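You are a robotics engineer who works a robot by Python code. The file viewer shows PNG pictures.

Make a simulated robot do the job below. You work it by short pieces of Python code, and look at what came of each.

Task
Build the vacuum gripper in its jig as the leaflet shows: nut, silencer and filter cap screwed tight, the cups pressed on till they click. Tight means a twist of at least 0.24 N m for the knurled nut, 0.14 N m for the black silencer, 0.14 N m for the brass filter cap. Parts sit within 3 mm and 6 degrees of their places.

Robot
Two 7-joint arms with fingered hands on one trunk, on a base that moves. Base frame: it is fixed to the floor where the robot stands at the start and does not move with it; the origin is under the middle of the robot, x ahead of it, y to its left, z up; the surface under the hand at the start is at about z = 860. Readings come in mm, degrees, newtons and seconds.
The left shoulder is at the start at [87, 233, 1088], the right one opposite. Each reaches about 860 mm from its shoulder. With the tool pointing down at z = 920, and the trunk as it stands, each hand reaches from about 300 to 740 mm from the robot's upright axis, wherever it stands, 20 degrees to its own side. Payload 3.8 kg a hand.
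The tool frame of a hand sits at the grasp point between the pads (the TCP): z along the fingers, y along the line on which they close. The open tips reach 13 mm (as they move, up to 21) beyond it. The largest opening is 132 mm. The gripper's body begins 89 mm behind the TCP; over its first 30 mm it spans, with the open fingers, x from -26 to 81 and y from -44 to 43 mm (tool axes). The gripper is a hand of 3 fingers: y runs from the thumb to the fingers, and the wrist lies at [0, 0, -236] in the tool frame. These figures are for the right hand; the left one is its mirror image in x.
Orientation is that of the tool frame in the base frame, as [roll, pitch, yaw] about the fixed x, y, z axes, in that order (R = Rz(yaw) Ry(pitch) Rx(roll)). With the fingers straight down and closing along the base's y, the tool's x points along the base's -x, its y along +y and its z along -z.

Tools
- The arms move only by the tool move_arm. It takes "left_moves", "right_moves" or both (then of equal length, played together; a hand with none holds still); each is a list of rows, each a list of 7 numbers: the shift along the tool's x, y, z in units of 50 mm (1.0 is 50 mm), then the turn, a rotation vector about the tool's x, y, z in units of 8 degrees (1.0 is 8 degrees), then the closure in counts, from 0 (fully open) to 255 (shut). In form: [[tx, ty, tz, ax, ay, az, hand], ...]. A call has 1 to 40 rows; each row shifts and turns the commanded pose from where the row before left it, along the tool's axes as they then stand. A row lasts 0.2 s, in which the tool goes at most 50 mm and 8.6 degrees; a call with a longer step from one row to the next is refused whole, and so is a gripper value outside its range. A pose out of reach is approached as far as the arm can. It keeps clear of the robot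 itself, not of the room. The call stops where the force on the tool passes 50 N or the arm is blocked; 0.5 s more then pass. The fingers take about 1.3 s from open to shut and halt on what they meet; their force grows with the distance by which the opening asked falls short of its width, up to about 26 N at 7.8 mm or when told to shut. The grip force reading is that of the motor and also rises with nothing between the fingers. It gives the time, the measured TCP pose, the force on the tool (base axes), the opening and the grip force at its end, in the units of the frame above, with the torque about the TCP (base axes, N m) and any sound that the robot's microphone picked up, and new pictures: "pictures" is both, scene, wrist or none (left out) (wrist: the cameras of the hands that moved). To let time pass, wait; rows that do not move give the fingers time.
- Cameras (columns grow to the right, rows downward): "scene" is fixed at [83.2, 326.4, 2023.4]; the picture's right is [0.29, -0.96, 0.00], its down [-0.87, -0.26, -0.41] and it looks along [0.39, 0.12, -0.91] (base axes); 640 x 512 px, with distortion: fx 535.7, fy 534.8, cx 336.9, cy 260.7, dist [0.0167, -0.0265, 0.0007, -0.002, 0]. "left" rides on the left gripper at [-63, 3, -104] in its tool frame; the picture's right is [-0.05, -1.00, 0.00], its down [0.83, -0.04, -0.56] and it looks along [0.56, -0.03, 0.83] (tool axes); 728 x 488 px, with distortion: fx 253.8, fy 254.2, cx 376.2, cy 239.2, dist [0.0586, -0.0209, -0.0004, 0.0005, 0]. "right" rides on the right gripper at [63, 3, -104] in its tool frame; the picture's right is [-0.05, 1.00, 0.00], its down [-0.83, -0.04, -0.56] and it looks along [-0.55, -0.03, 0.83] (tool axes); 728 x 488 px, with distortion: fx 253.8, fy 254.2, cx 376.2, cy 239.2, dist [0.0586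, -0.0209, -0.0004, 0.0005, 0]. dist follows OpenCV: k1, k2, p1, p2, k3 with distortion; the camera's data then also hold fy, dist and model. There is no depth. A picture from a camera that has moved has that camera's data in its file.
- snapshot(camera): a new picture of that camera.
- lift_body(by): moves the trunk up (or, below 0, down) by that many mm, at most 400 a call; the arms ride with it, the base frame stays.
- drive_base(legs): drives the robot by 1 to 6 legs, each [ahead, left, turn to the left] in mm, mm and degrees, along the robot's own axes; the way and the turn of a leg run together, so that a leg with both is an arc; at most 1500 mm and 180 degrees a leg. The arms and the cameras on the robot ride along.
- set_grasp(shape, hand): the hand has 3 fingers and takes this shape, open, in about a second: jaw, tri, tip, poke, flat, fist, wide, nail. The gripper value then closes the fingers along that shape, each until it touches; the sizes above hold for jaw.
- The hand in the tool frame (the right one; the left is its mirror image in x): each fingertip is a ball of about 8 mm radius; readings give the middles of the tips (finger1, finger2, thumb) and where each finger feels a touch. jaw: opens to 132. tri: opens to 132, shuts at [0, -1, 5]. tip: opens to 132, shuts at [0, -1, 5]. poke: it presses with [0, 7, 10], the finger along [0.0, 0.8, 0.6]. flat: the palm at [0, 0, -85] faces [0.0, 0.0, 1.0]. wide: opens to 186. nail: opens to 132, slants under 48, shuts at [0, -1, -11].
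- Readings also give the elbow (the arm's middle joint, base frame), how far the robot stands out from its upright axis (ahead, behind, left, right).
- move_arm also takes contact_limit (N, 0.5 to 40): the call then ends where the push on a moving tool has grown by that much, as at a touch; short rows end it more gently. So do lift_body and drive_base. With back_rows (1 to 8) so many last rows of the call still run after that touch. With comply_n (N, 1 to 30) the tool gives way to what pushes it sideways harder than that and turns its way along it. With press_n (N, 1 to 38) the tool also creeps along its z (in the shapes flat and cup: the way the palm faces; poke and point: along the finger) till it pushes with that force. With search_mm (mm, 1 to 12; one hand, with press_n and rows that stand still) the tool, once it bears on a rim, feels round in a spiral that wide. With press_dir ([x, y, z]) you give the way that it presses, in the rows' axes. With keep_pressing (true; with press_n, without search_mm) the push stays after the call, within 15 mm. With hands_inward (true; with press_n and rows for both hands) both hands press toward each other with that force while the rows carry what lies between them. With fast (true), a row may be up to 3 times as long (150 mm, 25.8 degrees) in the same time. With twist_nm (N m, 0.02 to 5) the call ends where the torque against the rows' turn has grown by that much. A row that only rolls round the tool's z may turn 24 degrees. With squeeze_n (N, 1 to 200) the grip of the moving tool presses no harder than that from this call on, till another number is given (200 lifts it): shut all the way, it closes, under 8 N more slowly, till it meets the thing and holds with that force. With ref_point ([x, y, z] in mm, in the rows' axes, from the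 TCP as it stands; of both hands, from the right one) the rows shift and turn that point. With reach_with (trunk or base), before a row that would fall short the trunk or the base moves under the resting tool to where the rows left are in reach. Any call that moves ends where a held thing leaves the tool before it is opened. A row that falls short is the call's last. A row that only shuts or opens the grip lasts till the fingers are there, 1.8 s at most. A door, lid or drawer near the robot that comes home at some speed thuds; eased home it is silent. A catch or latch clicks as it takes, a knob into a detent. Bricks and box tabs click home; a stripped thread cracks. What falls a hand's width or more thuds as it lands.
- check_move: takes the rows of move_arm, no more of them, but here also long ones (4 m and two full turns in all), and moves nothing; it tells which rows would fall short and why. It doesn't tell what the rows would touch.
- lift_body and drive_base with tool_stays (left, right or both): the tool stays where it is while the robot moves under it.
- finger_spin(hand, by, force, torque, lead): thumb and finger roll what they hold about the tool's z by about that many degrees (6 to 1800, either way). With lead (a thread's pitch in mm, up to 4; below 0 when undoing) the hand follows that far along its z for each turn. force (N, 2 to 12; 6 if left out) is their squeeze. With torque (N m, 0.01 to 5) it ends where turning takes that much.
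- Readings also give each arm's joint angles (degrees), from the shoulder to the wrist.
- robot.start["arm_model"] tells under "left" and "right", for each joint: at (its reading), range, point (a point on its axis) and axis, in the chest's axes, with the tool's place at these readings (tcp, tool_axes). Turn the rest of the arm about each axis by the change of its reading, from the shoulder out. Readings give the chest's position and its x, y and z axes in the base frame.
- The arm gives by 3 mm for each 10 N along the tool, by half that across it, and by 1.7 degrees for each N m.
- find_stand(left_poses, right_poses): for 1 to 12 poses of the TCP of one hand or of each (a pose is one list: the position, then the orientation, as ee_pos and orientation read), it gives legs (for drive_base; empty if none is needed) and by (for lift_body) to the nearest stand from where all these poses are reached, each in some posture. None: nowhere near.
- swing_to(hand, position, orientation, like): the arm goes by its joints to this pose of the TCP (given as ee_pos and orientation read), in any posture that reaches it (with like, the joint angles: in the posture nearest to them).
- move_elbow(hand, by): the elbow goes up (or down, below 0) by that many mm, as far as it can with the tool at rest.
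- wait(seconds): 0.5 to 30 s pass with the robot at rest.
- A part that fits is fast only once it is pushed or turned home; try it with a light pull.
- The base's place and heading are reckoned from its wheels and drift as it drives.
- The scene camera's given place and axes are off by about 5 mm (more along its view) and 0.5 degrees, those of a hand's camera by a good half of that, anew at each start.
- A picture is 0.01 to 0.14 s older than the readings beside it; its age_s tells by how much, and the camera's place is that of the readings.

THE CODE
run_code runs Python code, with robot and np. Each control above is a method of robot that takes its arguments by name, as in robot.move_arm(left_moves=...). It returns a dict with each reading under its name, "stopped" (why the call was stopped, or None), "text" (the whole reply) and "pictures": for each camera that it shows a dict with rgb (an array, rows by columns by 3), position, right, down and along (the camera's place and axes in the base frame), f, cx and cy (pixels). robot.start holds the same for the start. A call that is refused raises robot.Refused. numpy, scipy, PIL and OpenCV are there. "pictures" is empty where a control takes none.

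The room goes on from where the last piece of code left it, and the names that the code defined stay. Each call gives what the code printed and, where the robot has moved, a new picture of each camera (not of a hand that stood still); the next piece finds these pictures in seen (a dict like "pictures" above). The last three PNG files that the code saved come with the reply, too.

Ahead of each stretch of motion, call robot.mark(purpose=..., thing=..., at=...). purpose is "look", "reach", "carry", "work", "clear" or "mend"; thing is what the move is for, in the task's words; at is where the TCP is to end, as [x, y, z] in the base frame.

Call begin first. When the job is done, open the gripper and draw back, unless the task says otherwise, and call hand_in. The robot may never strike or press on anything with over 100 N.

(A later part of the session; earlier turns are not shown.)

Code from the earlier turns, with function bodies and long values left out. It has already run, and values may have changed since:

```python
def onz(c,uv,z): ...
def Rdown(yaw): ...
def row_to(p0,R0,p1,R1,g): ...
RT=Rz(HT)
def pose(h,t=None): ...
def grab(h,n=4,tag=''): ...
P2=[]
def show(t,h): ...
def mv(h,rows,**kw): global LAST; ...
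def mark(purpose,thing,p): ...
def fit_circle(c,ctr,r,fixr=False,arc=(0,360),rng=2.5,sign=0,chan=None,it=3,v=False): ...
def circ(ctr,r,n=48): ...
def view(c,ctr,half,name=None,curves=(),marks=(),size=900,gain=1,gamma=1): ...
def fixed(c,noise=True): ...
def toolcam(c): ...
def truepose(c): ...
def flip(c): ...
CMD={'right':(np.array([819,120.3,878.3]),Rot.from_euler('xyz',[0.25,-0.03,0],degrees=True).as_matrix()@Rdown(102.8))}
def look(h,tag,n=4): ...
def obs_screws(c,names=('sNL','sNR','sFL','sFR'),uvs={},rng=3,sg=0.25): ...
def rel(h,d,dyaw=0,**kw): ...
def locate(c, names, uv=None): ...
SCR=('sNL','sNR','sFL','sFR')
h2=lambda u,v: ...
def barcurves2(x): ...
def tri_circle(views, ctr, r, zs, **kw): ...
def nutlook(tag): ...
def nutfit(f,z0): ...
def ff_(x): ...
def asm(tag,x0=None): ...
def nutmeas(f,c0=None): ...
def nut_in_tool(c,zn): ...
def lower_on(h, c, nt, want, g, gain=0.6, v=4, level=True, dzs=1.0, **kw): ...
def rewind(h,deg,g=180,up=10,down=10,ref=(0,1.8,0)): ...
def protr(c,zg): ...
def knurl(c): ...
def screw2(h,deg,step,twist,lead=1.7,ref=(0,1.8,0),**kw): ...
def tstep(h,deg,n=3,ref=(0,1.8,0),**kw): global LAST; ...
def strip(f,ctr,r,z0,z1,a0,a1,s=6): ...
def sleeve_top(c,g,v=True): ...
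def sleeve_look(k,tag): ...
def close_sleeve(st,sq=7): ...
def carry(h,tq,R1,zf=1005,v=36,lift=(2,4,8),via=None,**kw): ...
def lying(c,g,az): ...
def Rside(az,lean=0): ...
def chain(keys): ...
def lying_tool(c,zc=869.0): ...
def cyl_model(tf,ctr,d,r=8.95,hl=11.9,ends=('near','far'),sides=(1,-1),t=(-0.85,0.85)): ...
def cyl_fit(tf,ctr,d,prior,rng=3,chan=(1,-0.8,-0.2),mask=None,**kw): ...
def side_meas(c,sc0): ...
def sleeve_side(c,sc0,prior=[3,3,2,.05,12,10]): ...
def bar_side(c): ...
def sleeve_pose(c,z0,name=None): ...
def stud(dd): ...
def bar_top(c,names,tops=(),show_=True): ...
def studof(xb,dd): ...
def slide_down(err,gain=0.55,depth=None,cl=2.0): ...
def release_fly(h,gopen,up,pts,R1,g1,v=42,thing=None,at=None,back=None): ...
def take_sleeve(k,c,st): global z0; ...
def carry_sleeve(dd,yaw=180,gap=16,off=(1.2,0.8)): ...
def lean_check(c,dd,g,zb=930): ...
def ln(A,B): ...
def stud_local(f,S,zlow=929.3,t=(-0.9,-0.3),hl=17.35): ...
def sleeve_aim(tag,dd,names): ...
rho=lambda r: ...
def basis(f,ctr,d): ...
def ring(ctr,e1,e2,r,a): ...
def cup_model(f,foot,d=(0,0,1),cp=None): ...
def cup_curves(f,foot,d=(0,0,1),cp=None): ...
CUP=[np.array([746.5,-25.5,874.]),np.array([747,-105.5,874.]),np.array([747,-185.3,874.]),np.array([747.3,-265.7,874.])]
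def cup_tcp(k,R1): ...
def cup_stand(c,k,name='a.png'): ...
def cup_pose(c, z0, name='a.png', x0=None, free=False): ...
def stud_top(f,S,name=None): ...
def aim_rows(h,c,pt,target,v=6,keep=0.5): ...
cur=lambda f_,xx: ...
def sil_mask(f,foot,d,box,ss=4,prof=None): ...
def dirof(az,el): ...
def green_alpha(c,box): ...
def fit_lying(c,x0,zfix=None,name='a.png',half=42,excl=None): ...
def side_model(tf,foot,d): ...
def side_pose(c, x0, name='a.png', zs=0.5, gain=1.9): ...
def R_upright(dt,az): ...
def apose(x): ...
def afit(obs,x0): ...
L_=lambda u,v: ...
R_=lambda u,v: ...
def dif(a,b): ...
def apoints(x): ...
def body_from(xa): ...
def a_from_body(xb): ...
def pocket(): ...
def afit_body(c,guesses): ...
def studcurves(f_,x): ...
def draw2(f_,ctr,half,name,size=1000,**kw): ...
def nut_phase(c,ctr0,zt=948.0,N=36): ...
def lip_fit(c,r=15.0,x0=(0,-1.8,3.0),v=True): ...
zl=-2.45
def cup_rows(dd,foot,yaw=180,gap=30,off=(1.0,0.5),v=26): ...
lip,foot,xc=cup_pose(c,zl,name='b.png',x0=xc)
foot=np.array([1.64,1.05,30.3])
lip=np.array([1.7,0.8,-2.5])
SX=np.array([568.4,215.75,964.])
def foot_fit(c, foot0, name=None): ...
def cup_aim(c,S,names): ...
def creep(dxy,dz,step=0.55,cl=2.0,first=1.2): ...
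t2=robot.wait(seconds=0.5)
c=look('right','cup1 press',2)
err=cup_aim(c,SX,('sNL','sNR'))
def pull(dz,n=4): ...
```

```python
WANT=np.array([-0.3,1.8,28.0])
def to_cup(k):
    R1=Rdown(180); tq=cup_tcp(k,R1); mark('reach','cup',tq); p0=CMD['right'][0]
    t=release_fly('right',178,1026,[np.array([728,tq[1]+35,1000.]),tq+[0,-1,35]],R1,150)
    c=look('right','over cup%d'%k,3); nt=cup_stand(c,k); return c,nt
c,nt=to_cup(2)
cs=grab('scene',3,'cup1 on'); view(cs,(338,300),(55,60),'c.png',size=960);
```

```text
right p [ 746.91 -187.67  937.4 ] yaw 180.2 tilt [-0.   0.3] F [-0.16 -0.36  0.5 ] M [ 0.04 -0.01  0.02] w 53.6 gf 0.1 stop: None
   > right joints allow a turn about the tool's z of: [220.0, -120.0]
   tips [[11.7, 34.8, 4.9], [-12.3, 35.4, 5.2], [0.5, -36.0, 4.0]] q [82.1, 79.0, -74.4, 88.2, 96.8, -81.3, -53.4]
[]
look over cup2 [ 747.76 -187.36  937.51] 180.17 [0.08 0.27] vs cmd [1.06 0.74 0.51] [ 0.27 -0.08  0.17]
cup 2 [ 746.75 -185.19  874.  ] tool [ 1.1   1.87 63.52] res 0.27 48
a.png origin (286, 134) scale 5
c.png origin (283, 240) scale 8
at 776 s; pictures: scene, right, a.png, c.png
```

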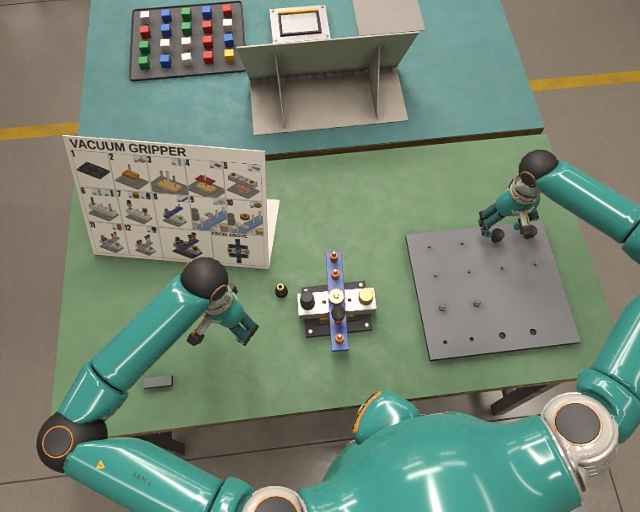

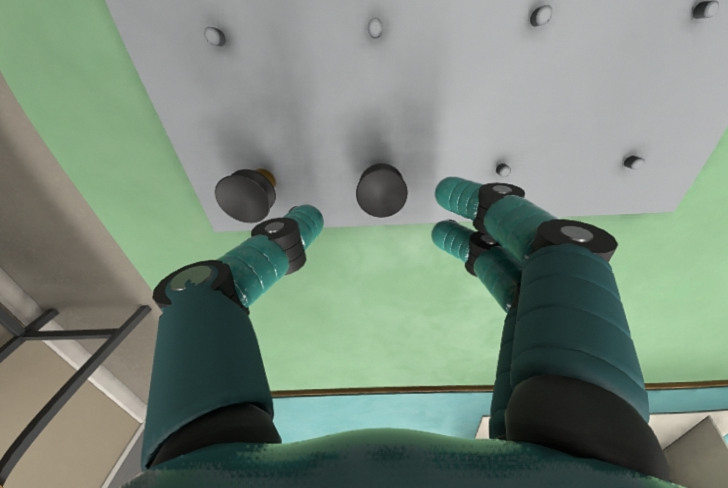

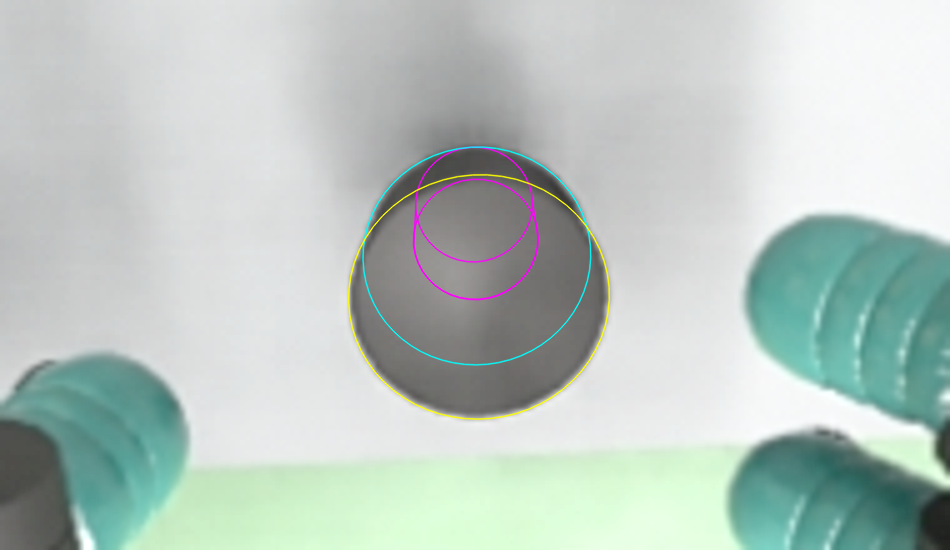

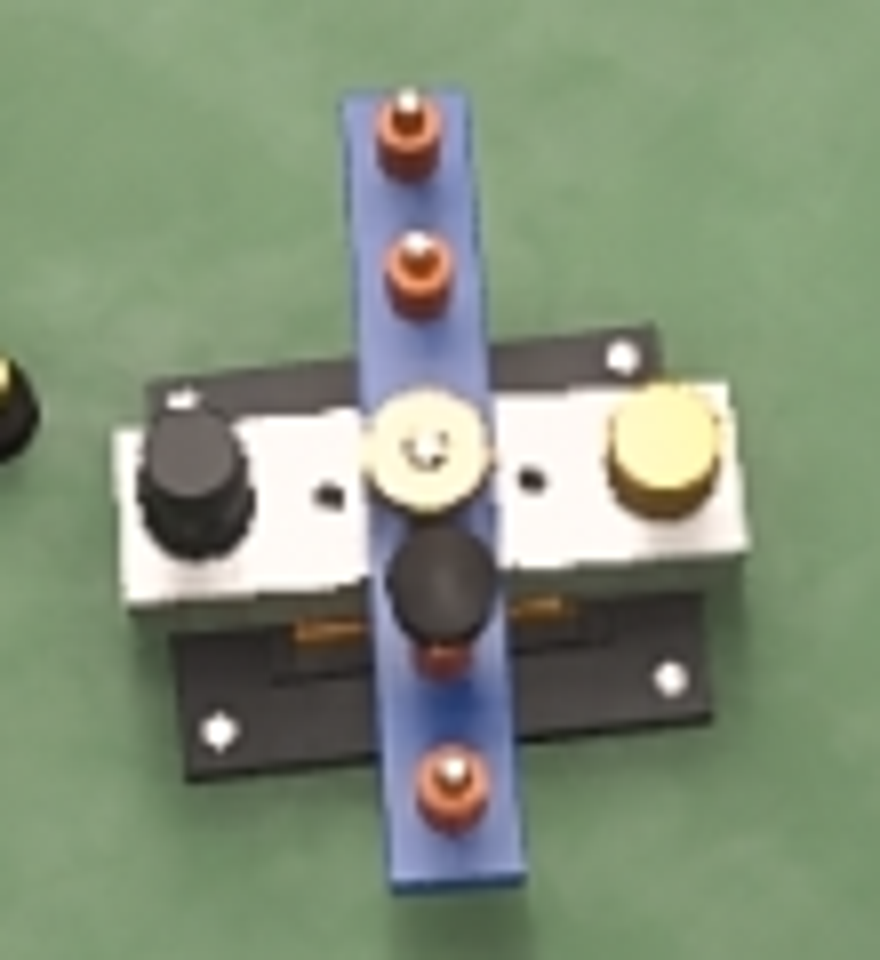

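```python
t=lower_on('right',c,nt,WANT,174,gain=0.65,v=8,dzs=1.0,contact_limit=3)
c=look('right','at cup2',3); nt=cup_stand(c,2); lip_fit(c);
```

```text
right p [ 746.79 -190.13  903.  ] yaw 179.9 tilt [ 0.1 -0.1] F [-0.2   0.53  0.  ] M [ 0.06 -0.01  0.03] w 42.0 gf 0.0 stop: None
   > right joints allow a turn about the tool's z of: [220.0, -120.0]
   tips [[12.2, 28.8, 5.5], [-12.4, 29.6, 4.9], [0.5, -29.6, 3.8]] q [78.8, 77.5, -75.1, 87.8, 94.6, -77.8, -52.8]
asked [ -0.85   0.24 -35.51]
look at cup2 [ 747.21 -189.19  903.03] 179.91 [ 0.05 -0.18] vs cmd [ 0.29 -2.07  1.03] [-0.18 -0.05 -0.26]
cup 2 [ 747.49 -186.05  874.  ] tool [-0.25  3.22 29.02] res 0.08 44
a.png origin (289, 164) scale 5
at cup2 lip [ 0.16  3.16 -4.42] world z 907.4 res [ 0.  -0.1  0.   0.   0.1 -1.5 -1.5 -1.5 -0.1 -0.  -0.  -0.1]
at 778 s; pictures: scene, right, a.png
```

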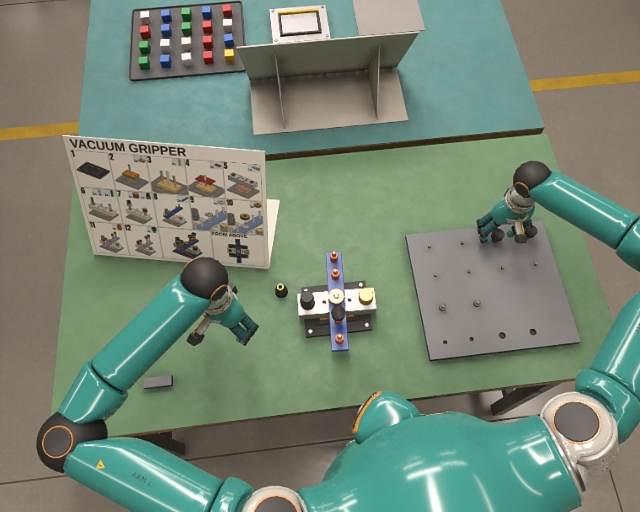

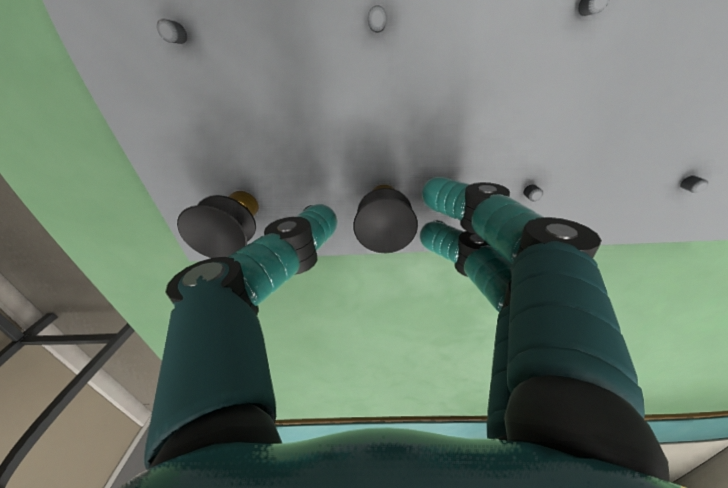

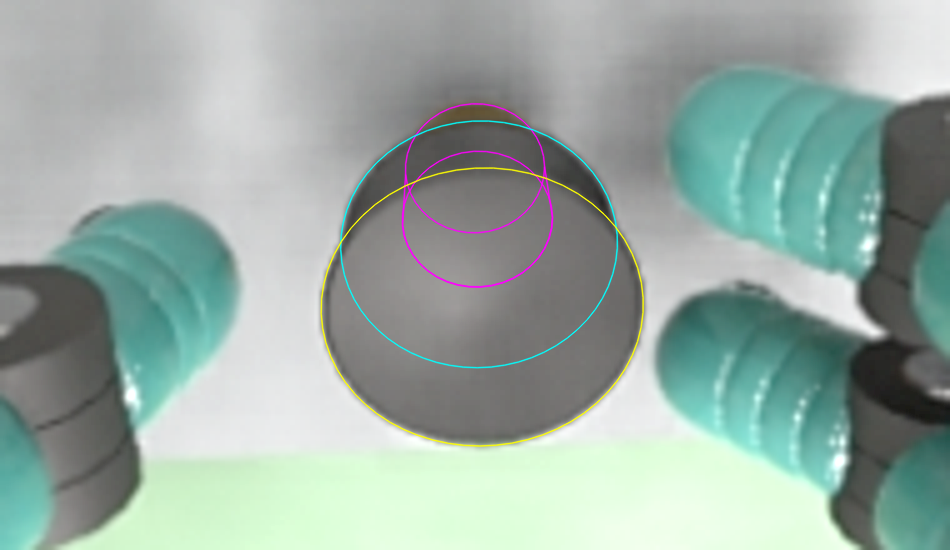

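```python
def close_cup(tag,dy=0.0):
    global zl,lip,foot,xc
    t=mv('right',[[0,dy/50,0,0,0,0,188],[0,0,0,0,0,0,255],[0,0,0,0,0,0,255],[0,0,0,0,0,0,255]],squeeze_n=4); CMD['right']=(CMD['right'][0]+CMD['right'][1]@[0,dy,0],CMD['right'][1])
    c=look('right',tag,3); p,R=truepose(c); l_=lip_fit(c); zl=0.5*(p[2]-906.6)+0.5*l_[2]; print('zl',p[2]-906.6,l_[2])
    lip,foot,xc=cup_pose(c,zl,x0=np.r_[l_*[1,-1,-1],0,0]); return c
c=close_cup('cup2 gripped',0.5)
```

```text
right p [ 747.58 -188.62  902.3 ] yaw 179.9 tilt [ 0.2 -0.1] F [ 0.33 -0.48  0.1 ] M [ 0.02  0.   -0.01] w 22.6 gf 3.7 stop: None
   > right_touch: [[7.7, 14.2, 4.9], [-8.3, 12.7, 4.6], [0.4, -12.6, 4.7]]
   > right joints allow a turn about the tool's z of: [220.0, -120.0]
   tips [[11.8, 19.0, 5.0], [-12.2, 19.3, 4.7], [0.8, -20.3, 3.5]] q [78.8, 77.4, -75.1, 87.8, 94.6, -77.8, -52.7]
look cup2 gripped [ 747.29 -187.6   902.37] 179.88 [ 0.18 -0.15] vs cmd [ 0.38 -0.98  0.37] [-0.14 -0.18 -0.29]
cup2 gripped lip [-1.99  1.51 -1.83] world z 904.2 res [-0.1  0.1 -0.3  1.1  1.3  1.5 -0.1  0.1 -0.2  0.7  0.  -0.1]
zl -4.225874912335371 -1.8303010604718428
cup2 gripped lip [-0.72  1.82 -3.71] foot [-0.2   1.08 29.08] lean [-0.9  1.3] rad [ 7.99 14.03 14.95] res [0.26, 0.47, 0.1] [11, 19, 55]
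a.png origin (319, 169) scale 8
at 780 s; pictures: scene, right, a.png
```

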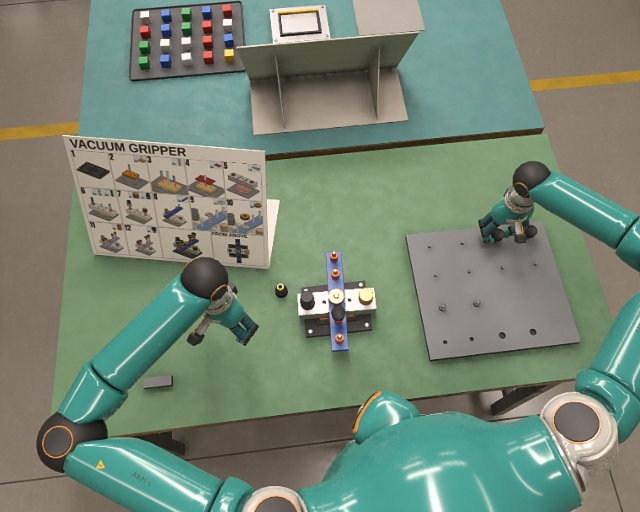

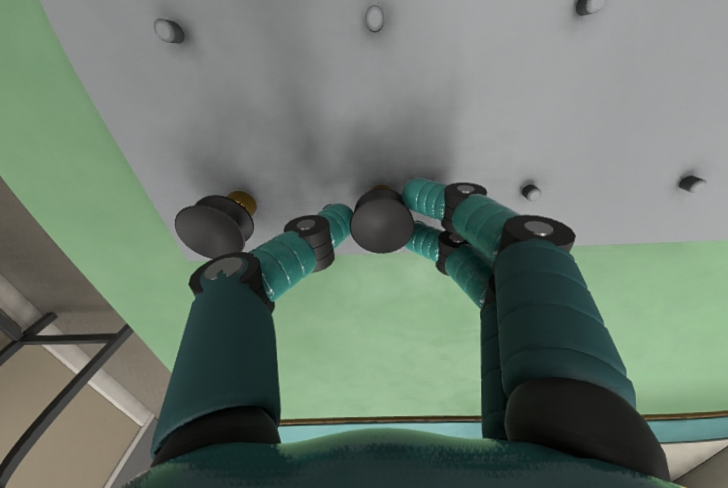

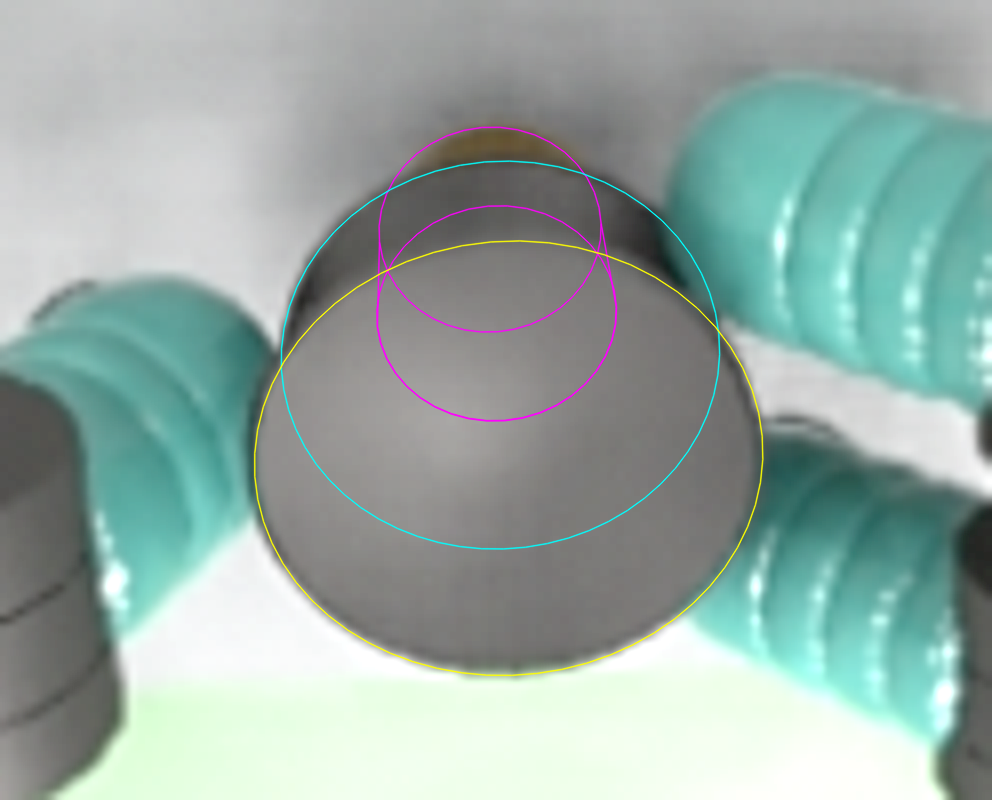

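```python
CUP[2]=np.array([747.4,-186,874.]); nt=cup_stand(c,2,'c.png')
foot=nt.copy(); lip=foot-[0,0,32.8]; zl=lip[2]; cref=c
rr,tq,R1=cup_rows(-96,foot,off=(1.5,0))
print(robot.check_move(right_moves=rr)['text'][:30],len(rr))
t=mv('right',rr); CMD['right']=(tq,R1) if not t['stopped'] else pose('right')
c=look('right','cup2 over',3)
def over_stud(c,dd,names):
    print('   foot rim',foot_fit(c,foot),'was',foot_fit(cref,foot)[0],'model',foot)
    obs_screws(c,names,rng=3); locate(c,SCR); f=fixed(c); p,R=truepose(c)
    S1,S2=stud_top(f,stud(dd)+[1,-0.5,0],'a.png'); print('foot',p+R@foot)
    tf=flip(toolcam(c)); view(tf,lip*[1,-1,-1]-[0,0,8],(62,50),'b.png',curves=cup_curves(tf,foot*[1,-1,-1]),size=950,gain=1.2,gamma=0.7)
    return S1
S1=over_stud(c,-96,('sNL','sNR'))
```

```text
cup 2 [ 747.31 -186.01  874.  ] tool [ 0.08  1.66 28.37] res 0.19 44
c.png origin (286, 164) scale 5
every row is in reach
right fi 25
right p [ 527.99  217.58 1022.6 ] yaw 179.9 tilt [ 0.2 -0.2] F [0.16 0.36 0.2 ] M [ 0.03 -0.    0.03] w 22.2 gf 3.3 stop: None
   > right_touch: [[7.8, 14.6, 5.2], [-7.2, 12.6, 5.3], [0.3, -12.3, 4.5]]
   > right joints allow a turn about the tool's z of: [160.0, -190.0]
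   tips [[11.8, 19.0, 5.0], [-12.2, 19.3, 4.7], [0.8, -20.3, 3.5]] q [108.9, 31.9, -72.8, 105.1, 101.6, -89.6, 16.3]
look cup2 over [ 527.88  218.18 1022.43] 179.92 [ 0.14 -0.22] vs cmd [1.85 0.88 0.06] [-0.22 -0.14 -0.08]
   foot rim (array([-0.27,  1.85, 28.37]), np.float64(0.13114677555185755), 12) was [ 0.    1.7  28.37] model [ 0.08  1.66 28.37]
sNL fail
cup2 over sNR [-0.35  0.62  0.  ] r 4.91 rms 0.10
n [ 0.15 -0.34  0.15 -0.03 -0.02 -0.01] res [-0.25  0.16]
   stud circle [525.81 218.33 964.  ] r 3.06 rms 0.22 silhouette [525.39 219.08] res 0.20 model [525.45 218.46 964.  ]
a.png origin (355, 148) scale 16
foot [528.06 219.32 994.22]
b.png origin (319, 169) scale 8
at 786 s; pictures: scene, right, c.png, a.png, b.png
```

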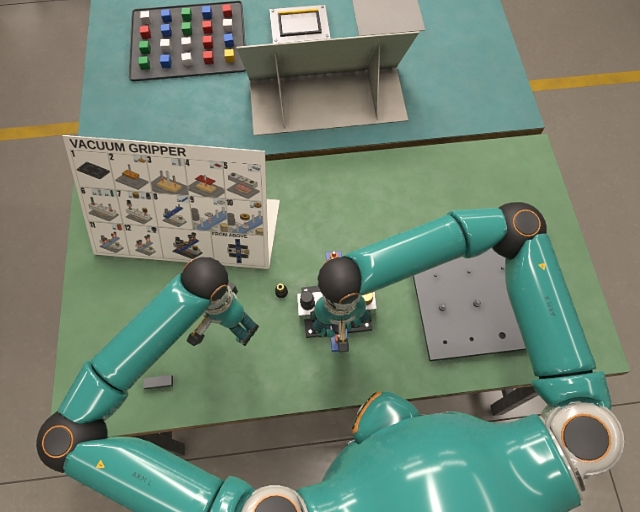

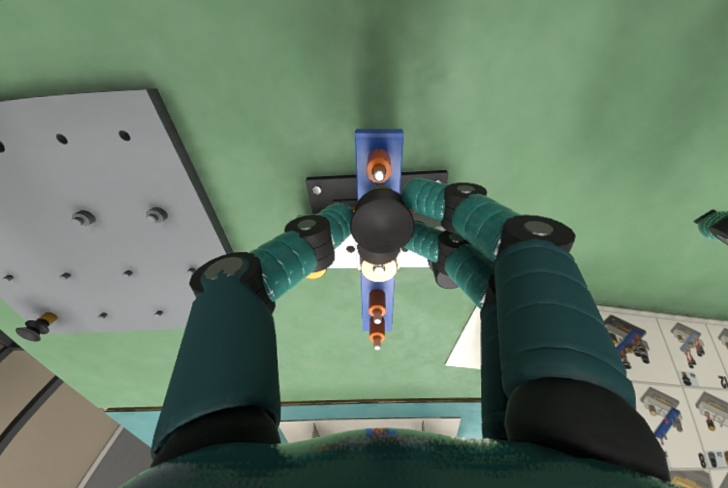

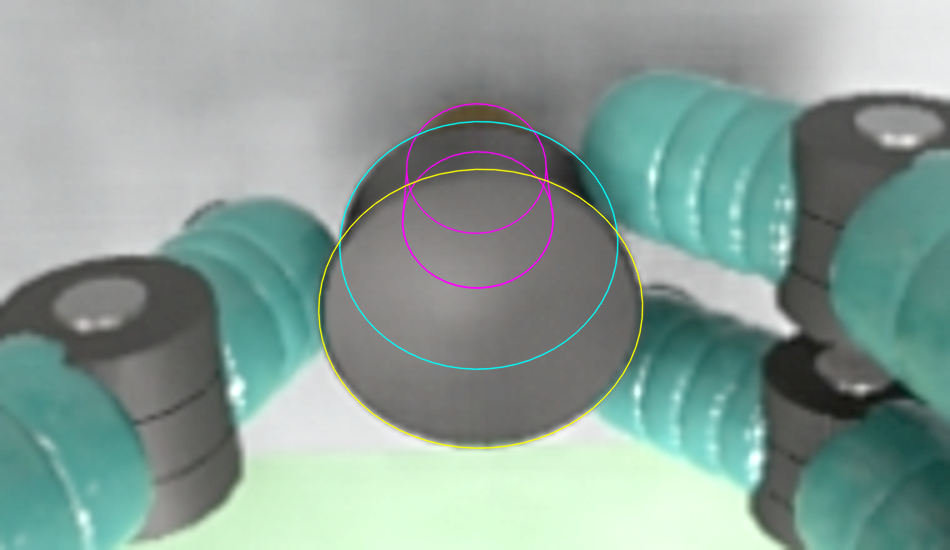

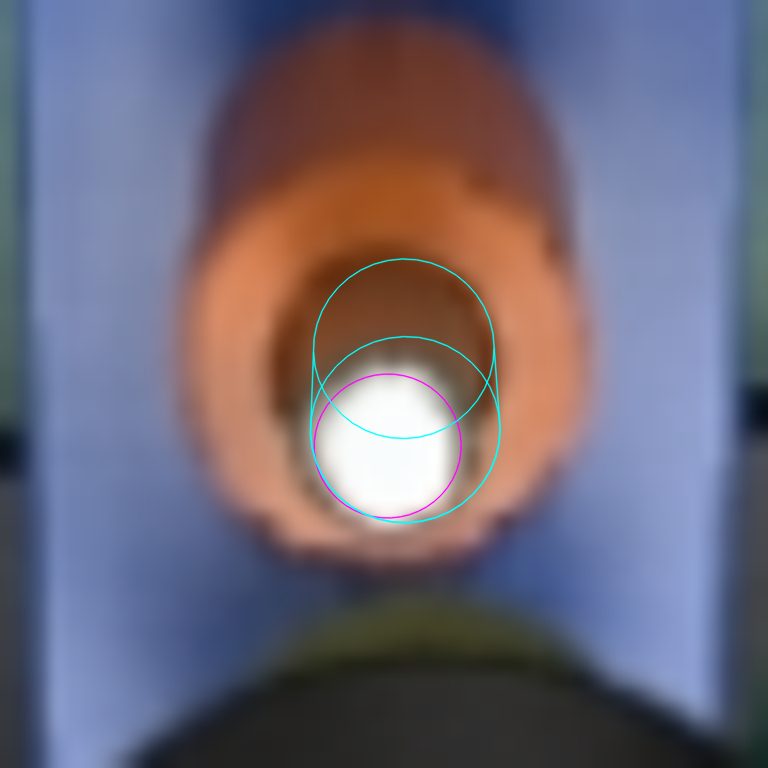

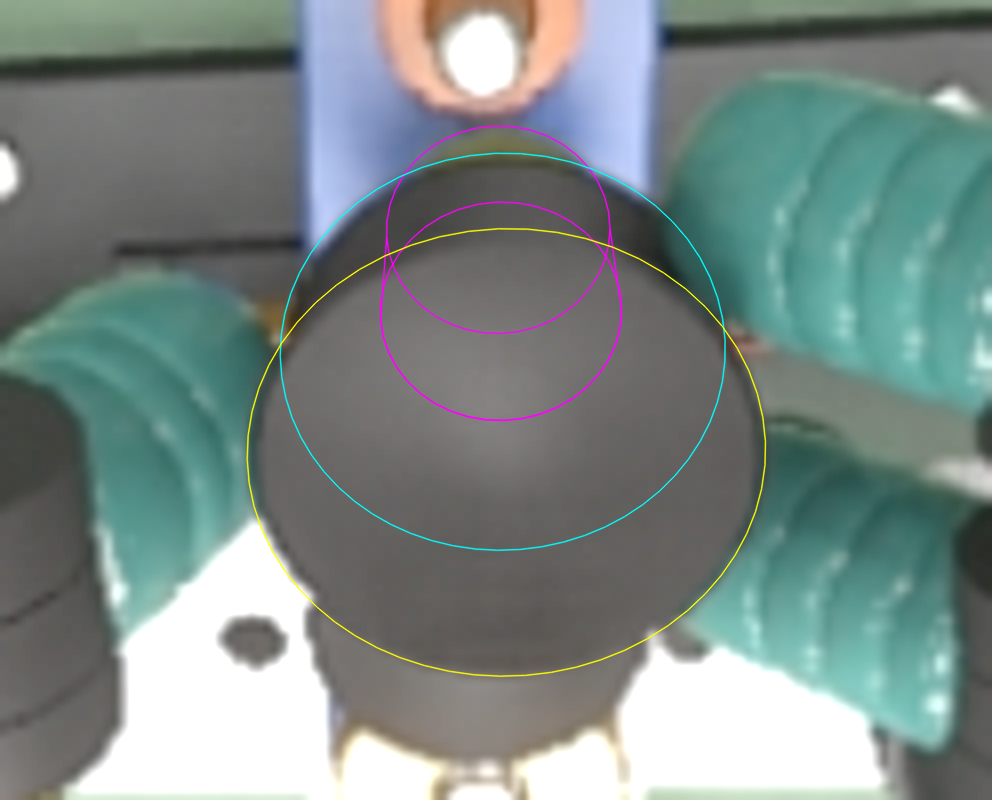

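```python
SX=np.array([525.7,218.35,964.])
rr,pr=aim_rows('right',c,foot,SX+[0,0,5],v=5,keep=0.45)
t=mv('right',rr,contact_limit=2); CMD['right']=(pr,CMD['right'][1]) if not t['stopped'] else pose('right')
c=look('right','cup2 near',3); err=cup_aim(c,SX,('sNR',))
```

```text
right p [527.54 217.79 994.8 ] yaw 179.9 tilt [ 0.2 -0.1] F [-0.08 -0.18 -0.2 ] M [-0.01 -0.04 -0.01] w 22.2 gf 3.0 stop: None
   > right_touch: [[8.6, 14.0, 5.2], [-8.1, 12.8, 5.0], [-0.3, -13.0, 3.5]]
   > right joints allow a turn about the tool's z of: [190.0, -190.0]
   tips [[11.8, 19.0, 5.0], [-12.2, 19.3, 4.7], [0.8, -20.3, 3.5]] q [106.5, 31.1, -74.7, 106.0, 98.5, -87.7, 16.9]
look cup2 near [528.19 218.19 995.48] 179.95 [ 0.19 -0.1 ] vs cmd [ 3.68  1.46 -1.69] [-0.1  -0.19 -0.05]
   lip [-1.77  1.61 -2.5 ] foot rim (array([-0.18,  1.82, 28.37]), np.float64(0.02867939021438867), 11)
cup2 near sNR [0.06 0.28 0.  ] r 4.85 rms 0.10
n [-0.06 -0.18  0.03 -0.01  0.   -0.01] res [-0.12 -0.02]
   err [-2.44 -1.24 -3.14] lean [-0.2  0.1]
a.png origin (333, 142) scale 9
at 787 s; pictures: scene, right, a.png
```

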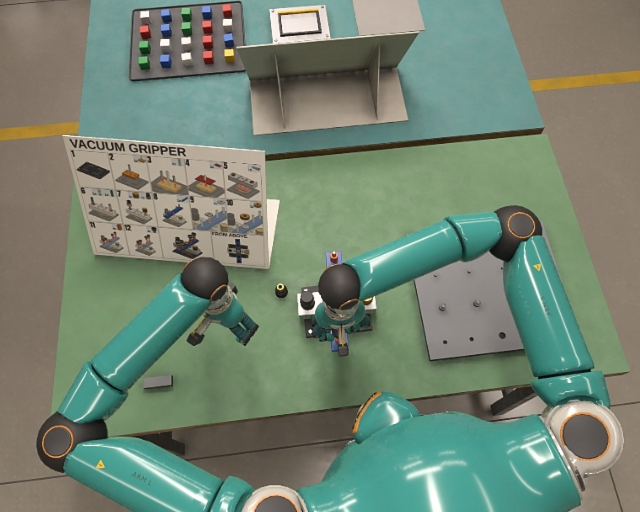

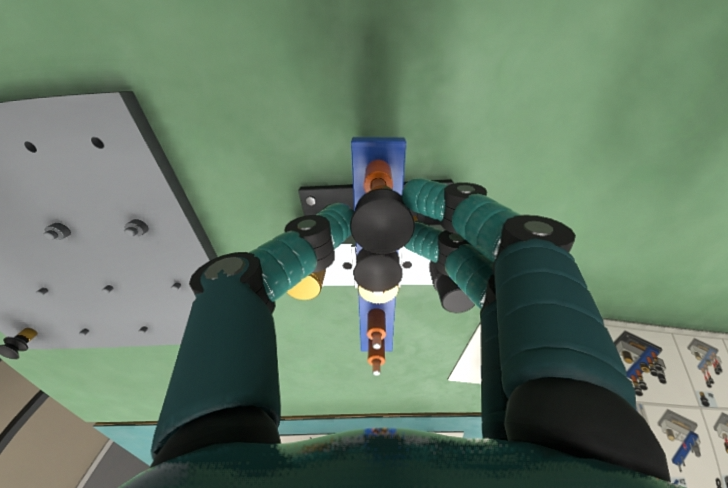

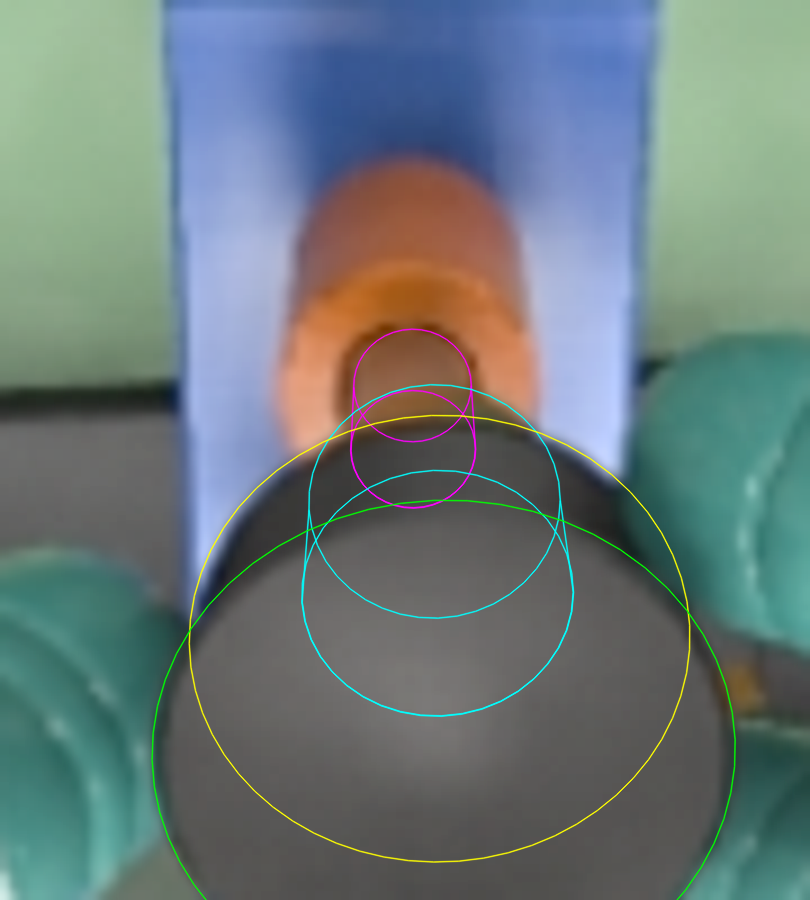

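```python
t=rel('right',np.r_[err[:2]*0.65,0.2],pk=dict(n=2),contact_limit=2)
c=look('right','cup2 near 2',3); err=cup_aim(c,SX,('sNR',))
```

```text
right p [525.98 217.5  995.4 ] yaw 179.9 tilt [ 0.2 -0.1] F [-0.69  0.42 -0.1 ] M [ 0.04 -0.03 -0.01] w 22.2 gf 2.8 stop: None
   > right_touch: [[8.3, 14.2, 4.4], [-8.4, 13.4, 4.5], [0.1, -13.5, 3.8]]
   > right joints allow a turn about the tool's z of: [190.0, -190.0]
   tips [[11.8, 19.0, 5.0], [-12.2, 19.3, 4.7], [0.8, -20.3, 3.5]] q [106.5, 31.2, -74.7, 106.5, 98.5, -87.7, 17.3]
look cup2 near 2 [526.45 217.45 995.26] 179.89 [ 0.17 -0.07] vs cmd [ 3.53  1.52 -2.11] [-0.07 -0.17 -0.11]
   lip [-1.88  1.59 -2.31] foot rim (array([ 0.5 ,  1.23, 28.37]), np.float64(0.36823018093024484), 6)
cup2 near 2 sNR [-0.16  0.4   0.  ] r 4.83 rms 0.13
n [ 0.06 -0.23  0.1  -0.02 -0.01 -0.01] res [-0.16  0.07]
   err [-0.83 -0.44 -2.99] lean [-0.2  0.1]
a.png origin (335, 144) scale 9
at 788 s; pictures: scene, a.png
```

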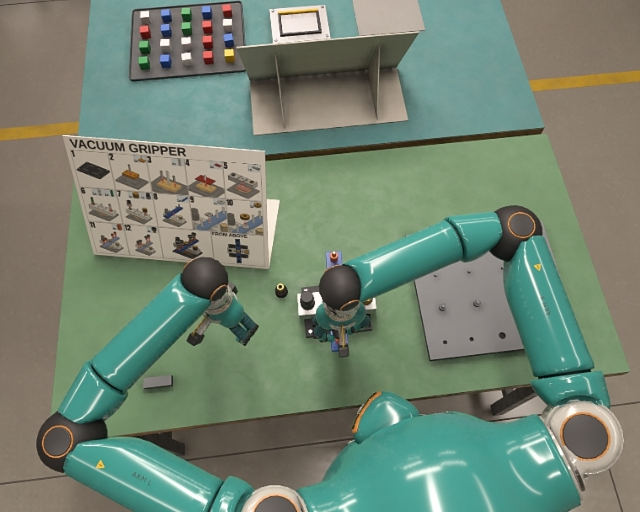

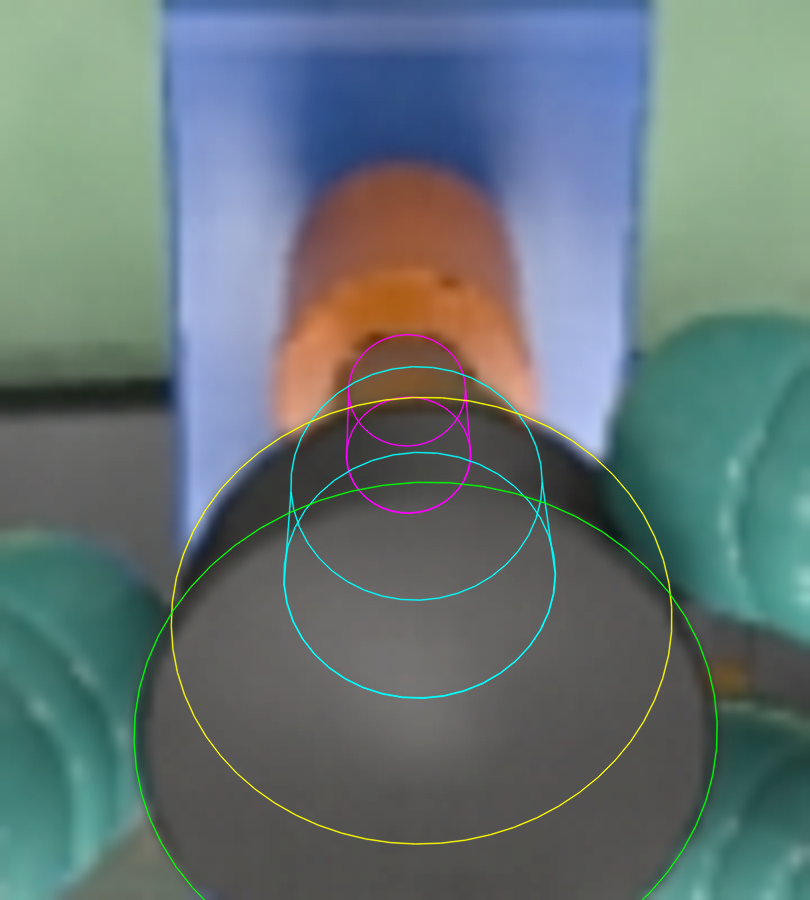

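```python
mark('work','cup (press on the near outer stud)',[525.7,217,981.4])
t=creep(err[:2]*0.9,12.0,step=0.65,first=0.6)
c=look('right','cup2 creep',2); err=cup_aim(c,SX,('sNR',))
```

```text
right p [524.2  215.23 982.6 ] yaw 179.9 tilt [ 0.2 -0.1] F [ 0.14 -0.17  0.9 ] M [ 0.03 -0.    0.02] w 22.3 gf 3.1 stop: None
   > right_touch: [[8.4, 14.3, 5.0], [-7.8, 12.6, 4.6], [0.3, -13.2, 3.9]]
   > right joints allow a turn about the tool's z of: [190.0, -190.0]
   tips [[11.8, 19.0, 5.0], [-12.2, 19.3, 4.7], [0.8, -20.3, 3.5]] q [105.4, 30.9, -75.5, 107.0, 97.0, -86.9, 17.8]
[]
look cup2 creep [525.38 215.81 982.72] 179.93 [ 0.22 -0.11] vs cmd [ 3.21  0.29 -2.65] [-0.11 -0.22 -0.07]
   lip [-0.24  1.63 -4.34] foot rim (array([-0.59,  1.9 , 28.37]), np.float64(0.1445530200728451), 14)
cup2 creep sNR [ 0.58 -0.39  0.  ] r 4.90 rms 0.14
n [-0.28  0.2  -0.2   0.02  0.03  0.  ] res [ 0.12 -0.23]
   err [0.63 0.69 9.89] lean [-0.2  0.1]
a.png origin (337, 156) scale 9
at 792 s; pictures: scene, right, a.png
```

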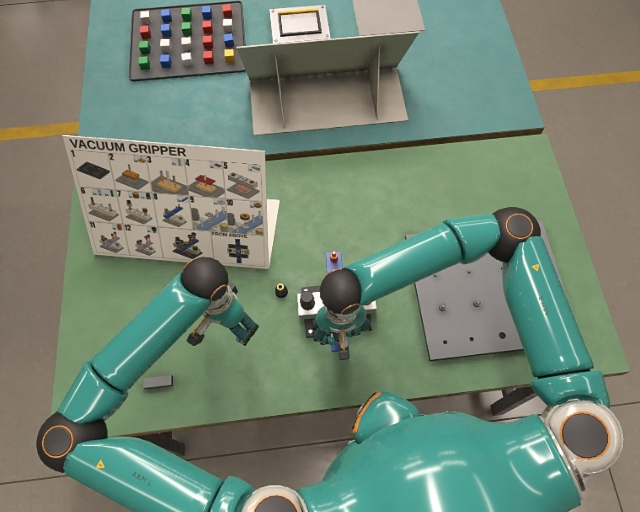

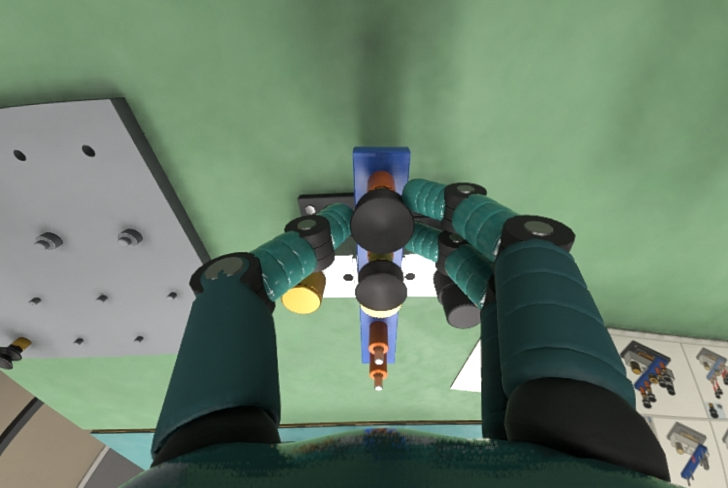

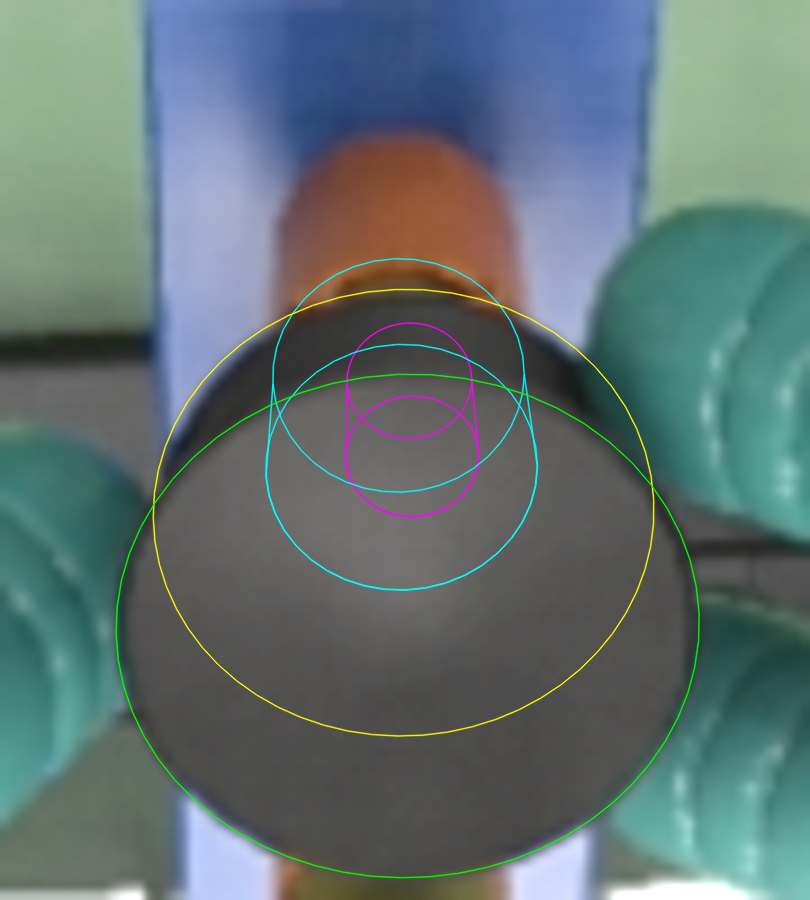

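```python
t=creep(np.array([0.1,0.3]),3.6,step=0.4,cl=6.0,first=0.3)
t2=robot.wait(seconds=0.5); LAST=t2; show(t2,'right'); print(RT.T@np.array(t2['right_mean force']),[l for l in t2['text'].split('\n') if 'heard' in l])
c=look('right','cup2 press',2); err=cup_aim(c,SX,('sNR',))
```

```text
right p [525.39 216.67 979.5 ] yaw 179.9 tilt [ 0.2 -0.1] F [ 1.63 -0.51  2.6 ] M [-0.02 -0.01  0.01] w 23.0 gf 4.4 stop: None
   > right_touch: [[8.3, 13.9, 5.4], [-7.2, 13.2, 4.4], [-0.4, -12.7, 4.0]]
   > right joints allow a turn about the tool's z of: [190.0, -190.0]
   > heard: snap
   tips [[11.8, 19.0, 5.0], [-12.2, 19.3, 4.7], [0.8, -20.3, 3.5]] q [105.1, 30.8, -75.7, 106.9, 96.7, -86.7, 17.7]
['heard: snap']
right p [525.39 216.67 979.6 ] yaw 179.9 tilt [ 0.2 -0.1] F [ 1.41 -1.51  2.5 ] M [-0.01 -0.02  0.01] w 23.0 gf 4.0 stop: None
   > right_touch: [[7.7, 14.1, 4.4], [-8.4, 13.9, 5.2], [-0.4, -12.6, 4.3]]
   tips [[11.8, 19.0, 5.0], [-12.2, 19.3, 4.7], [0.8, -20.3, 3.5]] q [105.1, 30.8, -75.7, 106.9, 96.7, -86.7, 17.7]
[ 1.84 -1.09  3.01] []
look cup2 press [525.92 217.4  980.79] 179.93 [ 0.19 -0.08] vs cmd [ 3.64  1.57 -0.99] [-0.08 -0.2  -0.07]
   lip [-2.49  1.71 -2.87] foot rim (array([-0.72,  1.57, 28.37]), np.float64(0.19192809666166477), 15)
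cup2 press sNR [0.55 0.73 0.  ] r 4.95 rms 0.18
n [-0.36 -0.5  -0.02 -0.03  0.02 -0.02] res [-0.34 -0.19]
   err [ 0.19 -0.07 11.63] lean [-0.2  0.1]
a.png origin (336, 157) scale 9
at 795 s; pictures: scene, a.png
```

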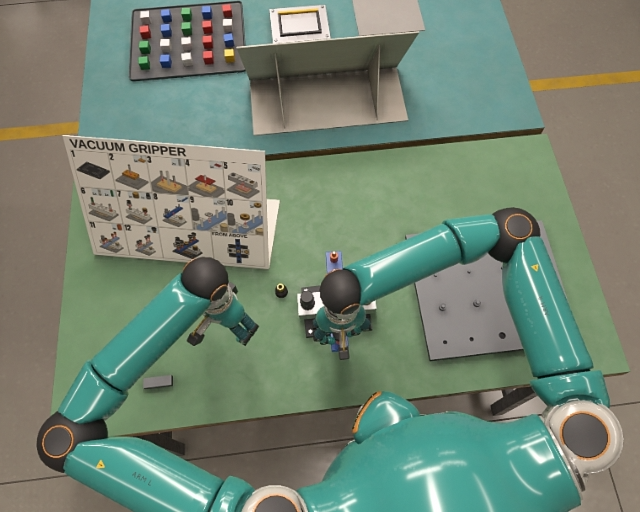

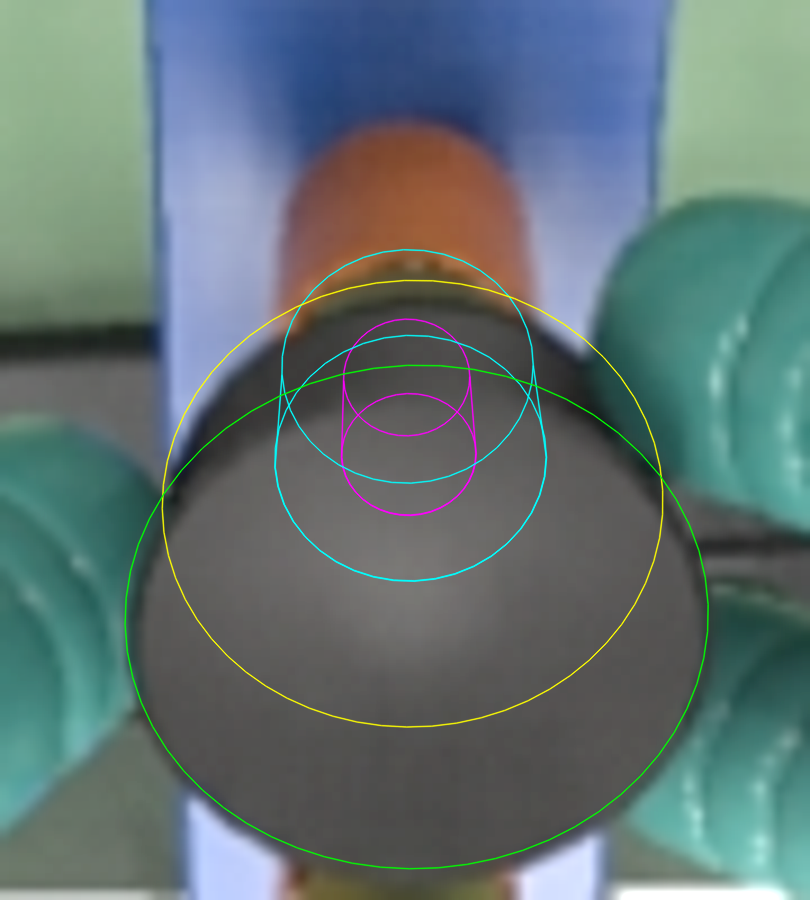

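```python
mark('work','cup (light pull)',CMD['right'][0]+[0,0,2.9])
t=pull(2.9)
```

```text
right p [524.64 217.45 980.8 ] yaw 179.9 tilt [ 0.2 -0.1] F [ 3.06 -0.28  0.4 ] M [ 0.01  0.03 -0.02] w 21.5 gf 4.2 stop: None
   > right_touch: [[8.2, 13.3, 5.4], [-8.4, 14.4, 4.9], [-0.4, -12.4, 3.1]]
   > right joints allow a turn about the tool's z of: [190.0, -190.0]
   tips [[11.9, 18.7, 6.0], [-12.2, 19.3, 4.7], [0.8, -20.3, 3.5]] q [105.2, 30.8, -75.6, 107.0, 96.8, -86.8, 17.8]
mean [ 2.55 -0.73 -0.76] []
at 797 s; pictures: scene
```

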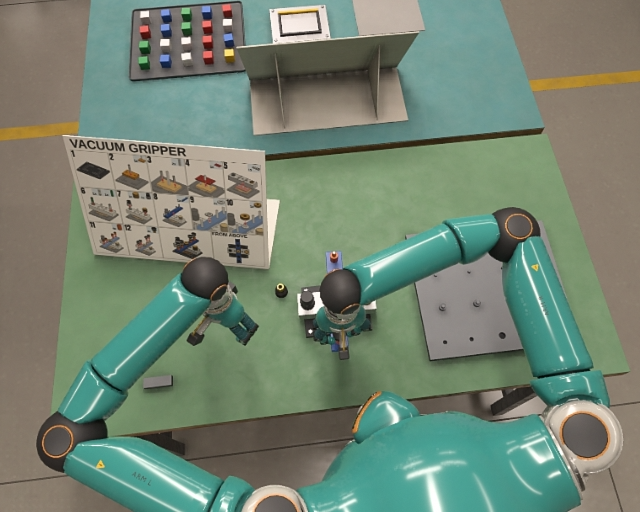

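```python
p0,R0=CMD['right']; d=np.array([0.8,-0.2,1.3])
t=mv('right',[[float(v) for v in R0.T@d/2/50]+[0,0,0,255]]*2+[[0]*6+[255]]*3); CMD['right']=(p0+d,R0)
print('mean',np.round(RT.T@np.array(t['right_mean force']),2),[l for l in t['text'].split('\n') if 'heard' in l])
```

```text
right p [524.92 217.32 981.1 ] yaw 179.9 tilt [ 0.2 -0.1] F [ 0.66  0.25 -2.4 ] M [-0.    0.02 -0.02] w 21.4 gf 4.1 stop: None
   > right_touch: [[8.2, 14.6, 6.9], [-8.0, 14.3, 5.3], [-0.6, -13.0, 3.6]]
   > right joints allow a turn about the tool's z of: [190.0, -190.0]
   tips [[11.9, 18.7, 6.0], [-12.2, 19.3, 4.7], [0.8, -20.3, 3.5]] q [105.2, 30.8, -75.5, 106.9, 96.9, -86.9, 17.7]
mean [ 1.21 -0.04 -2.1 ] []
at 798 s; pictures: scene
```

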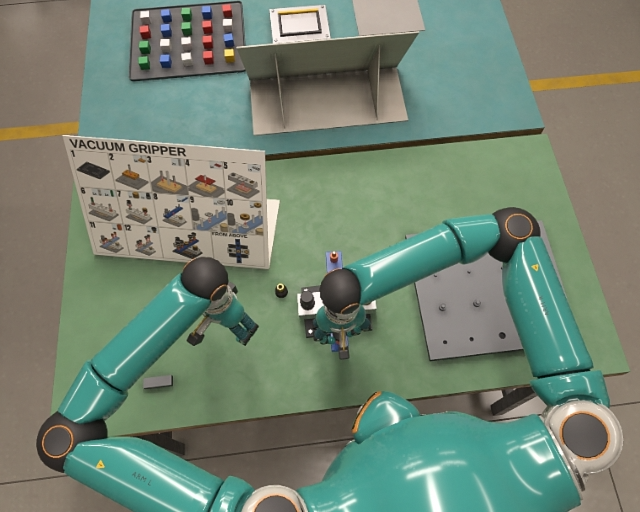

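```python
cc=[c_ for c_ in P2 if c_['tag']=='far corners'][0]; ff=fixed(cc); g=onz(ff,[(613,91)],892.8)
o=fit_circle(ff,g,7.7,rng=3,it=5); o2=fit_circle(ff,o[0],4.7,rng=2,it=4); print(o,o2)
FC=np.r_[o[0][:2],892.8]
view(ff,FC-[0,0,12],(55,40),'a.png',curves=cup_curves(ff,FC,(0,0,-1))+[circ(o2[0],o2[1])],size=990,gain=1.3)
def chkp(h,poses):
    p,R=CMD[h]; rows=[]
    for pn,Rn in poses: rows.append([float(v) for v in row_to(p,R,pn,Rn,150)]); p,R=np.array(pn,float),Rn
    print(robot.check_move(**{h+'_moves':rows})['text'])
RL_=Rside(95,22)
chkp('right',[([526,217,1030],Rdown(180)),([650,330,1000],Rdown(100)),([665,334,891],Rdown(100)),([665,334,1035],Rdown(100)),([770,180,1030],Rside(97,60)),([785,125,887],RL_)])
```

```text
(array([676. , 333.6, 892.8]), np.float64(6.625120388663437), np.float64(0.3308448357711482)) (array([676.17, 333.26, 892.8 ]), np.float64(5.36198469414147), np.float64(0.3787299487208963))
a.png origin (541, 49) scale 9
every row is in reach
right fingertips at the last pose, as now bent (base frame): [[680.0, 454.0, 895.0], [685.0, 445.0, 873.0], [649.0, 429.0, 884.0]]
at 798 s; pictures: scene, a.png
```

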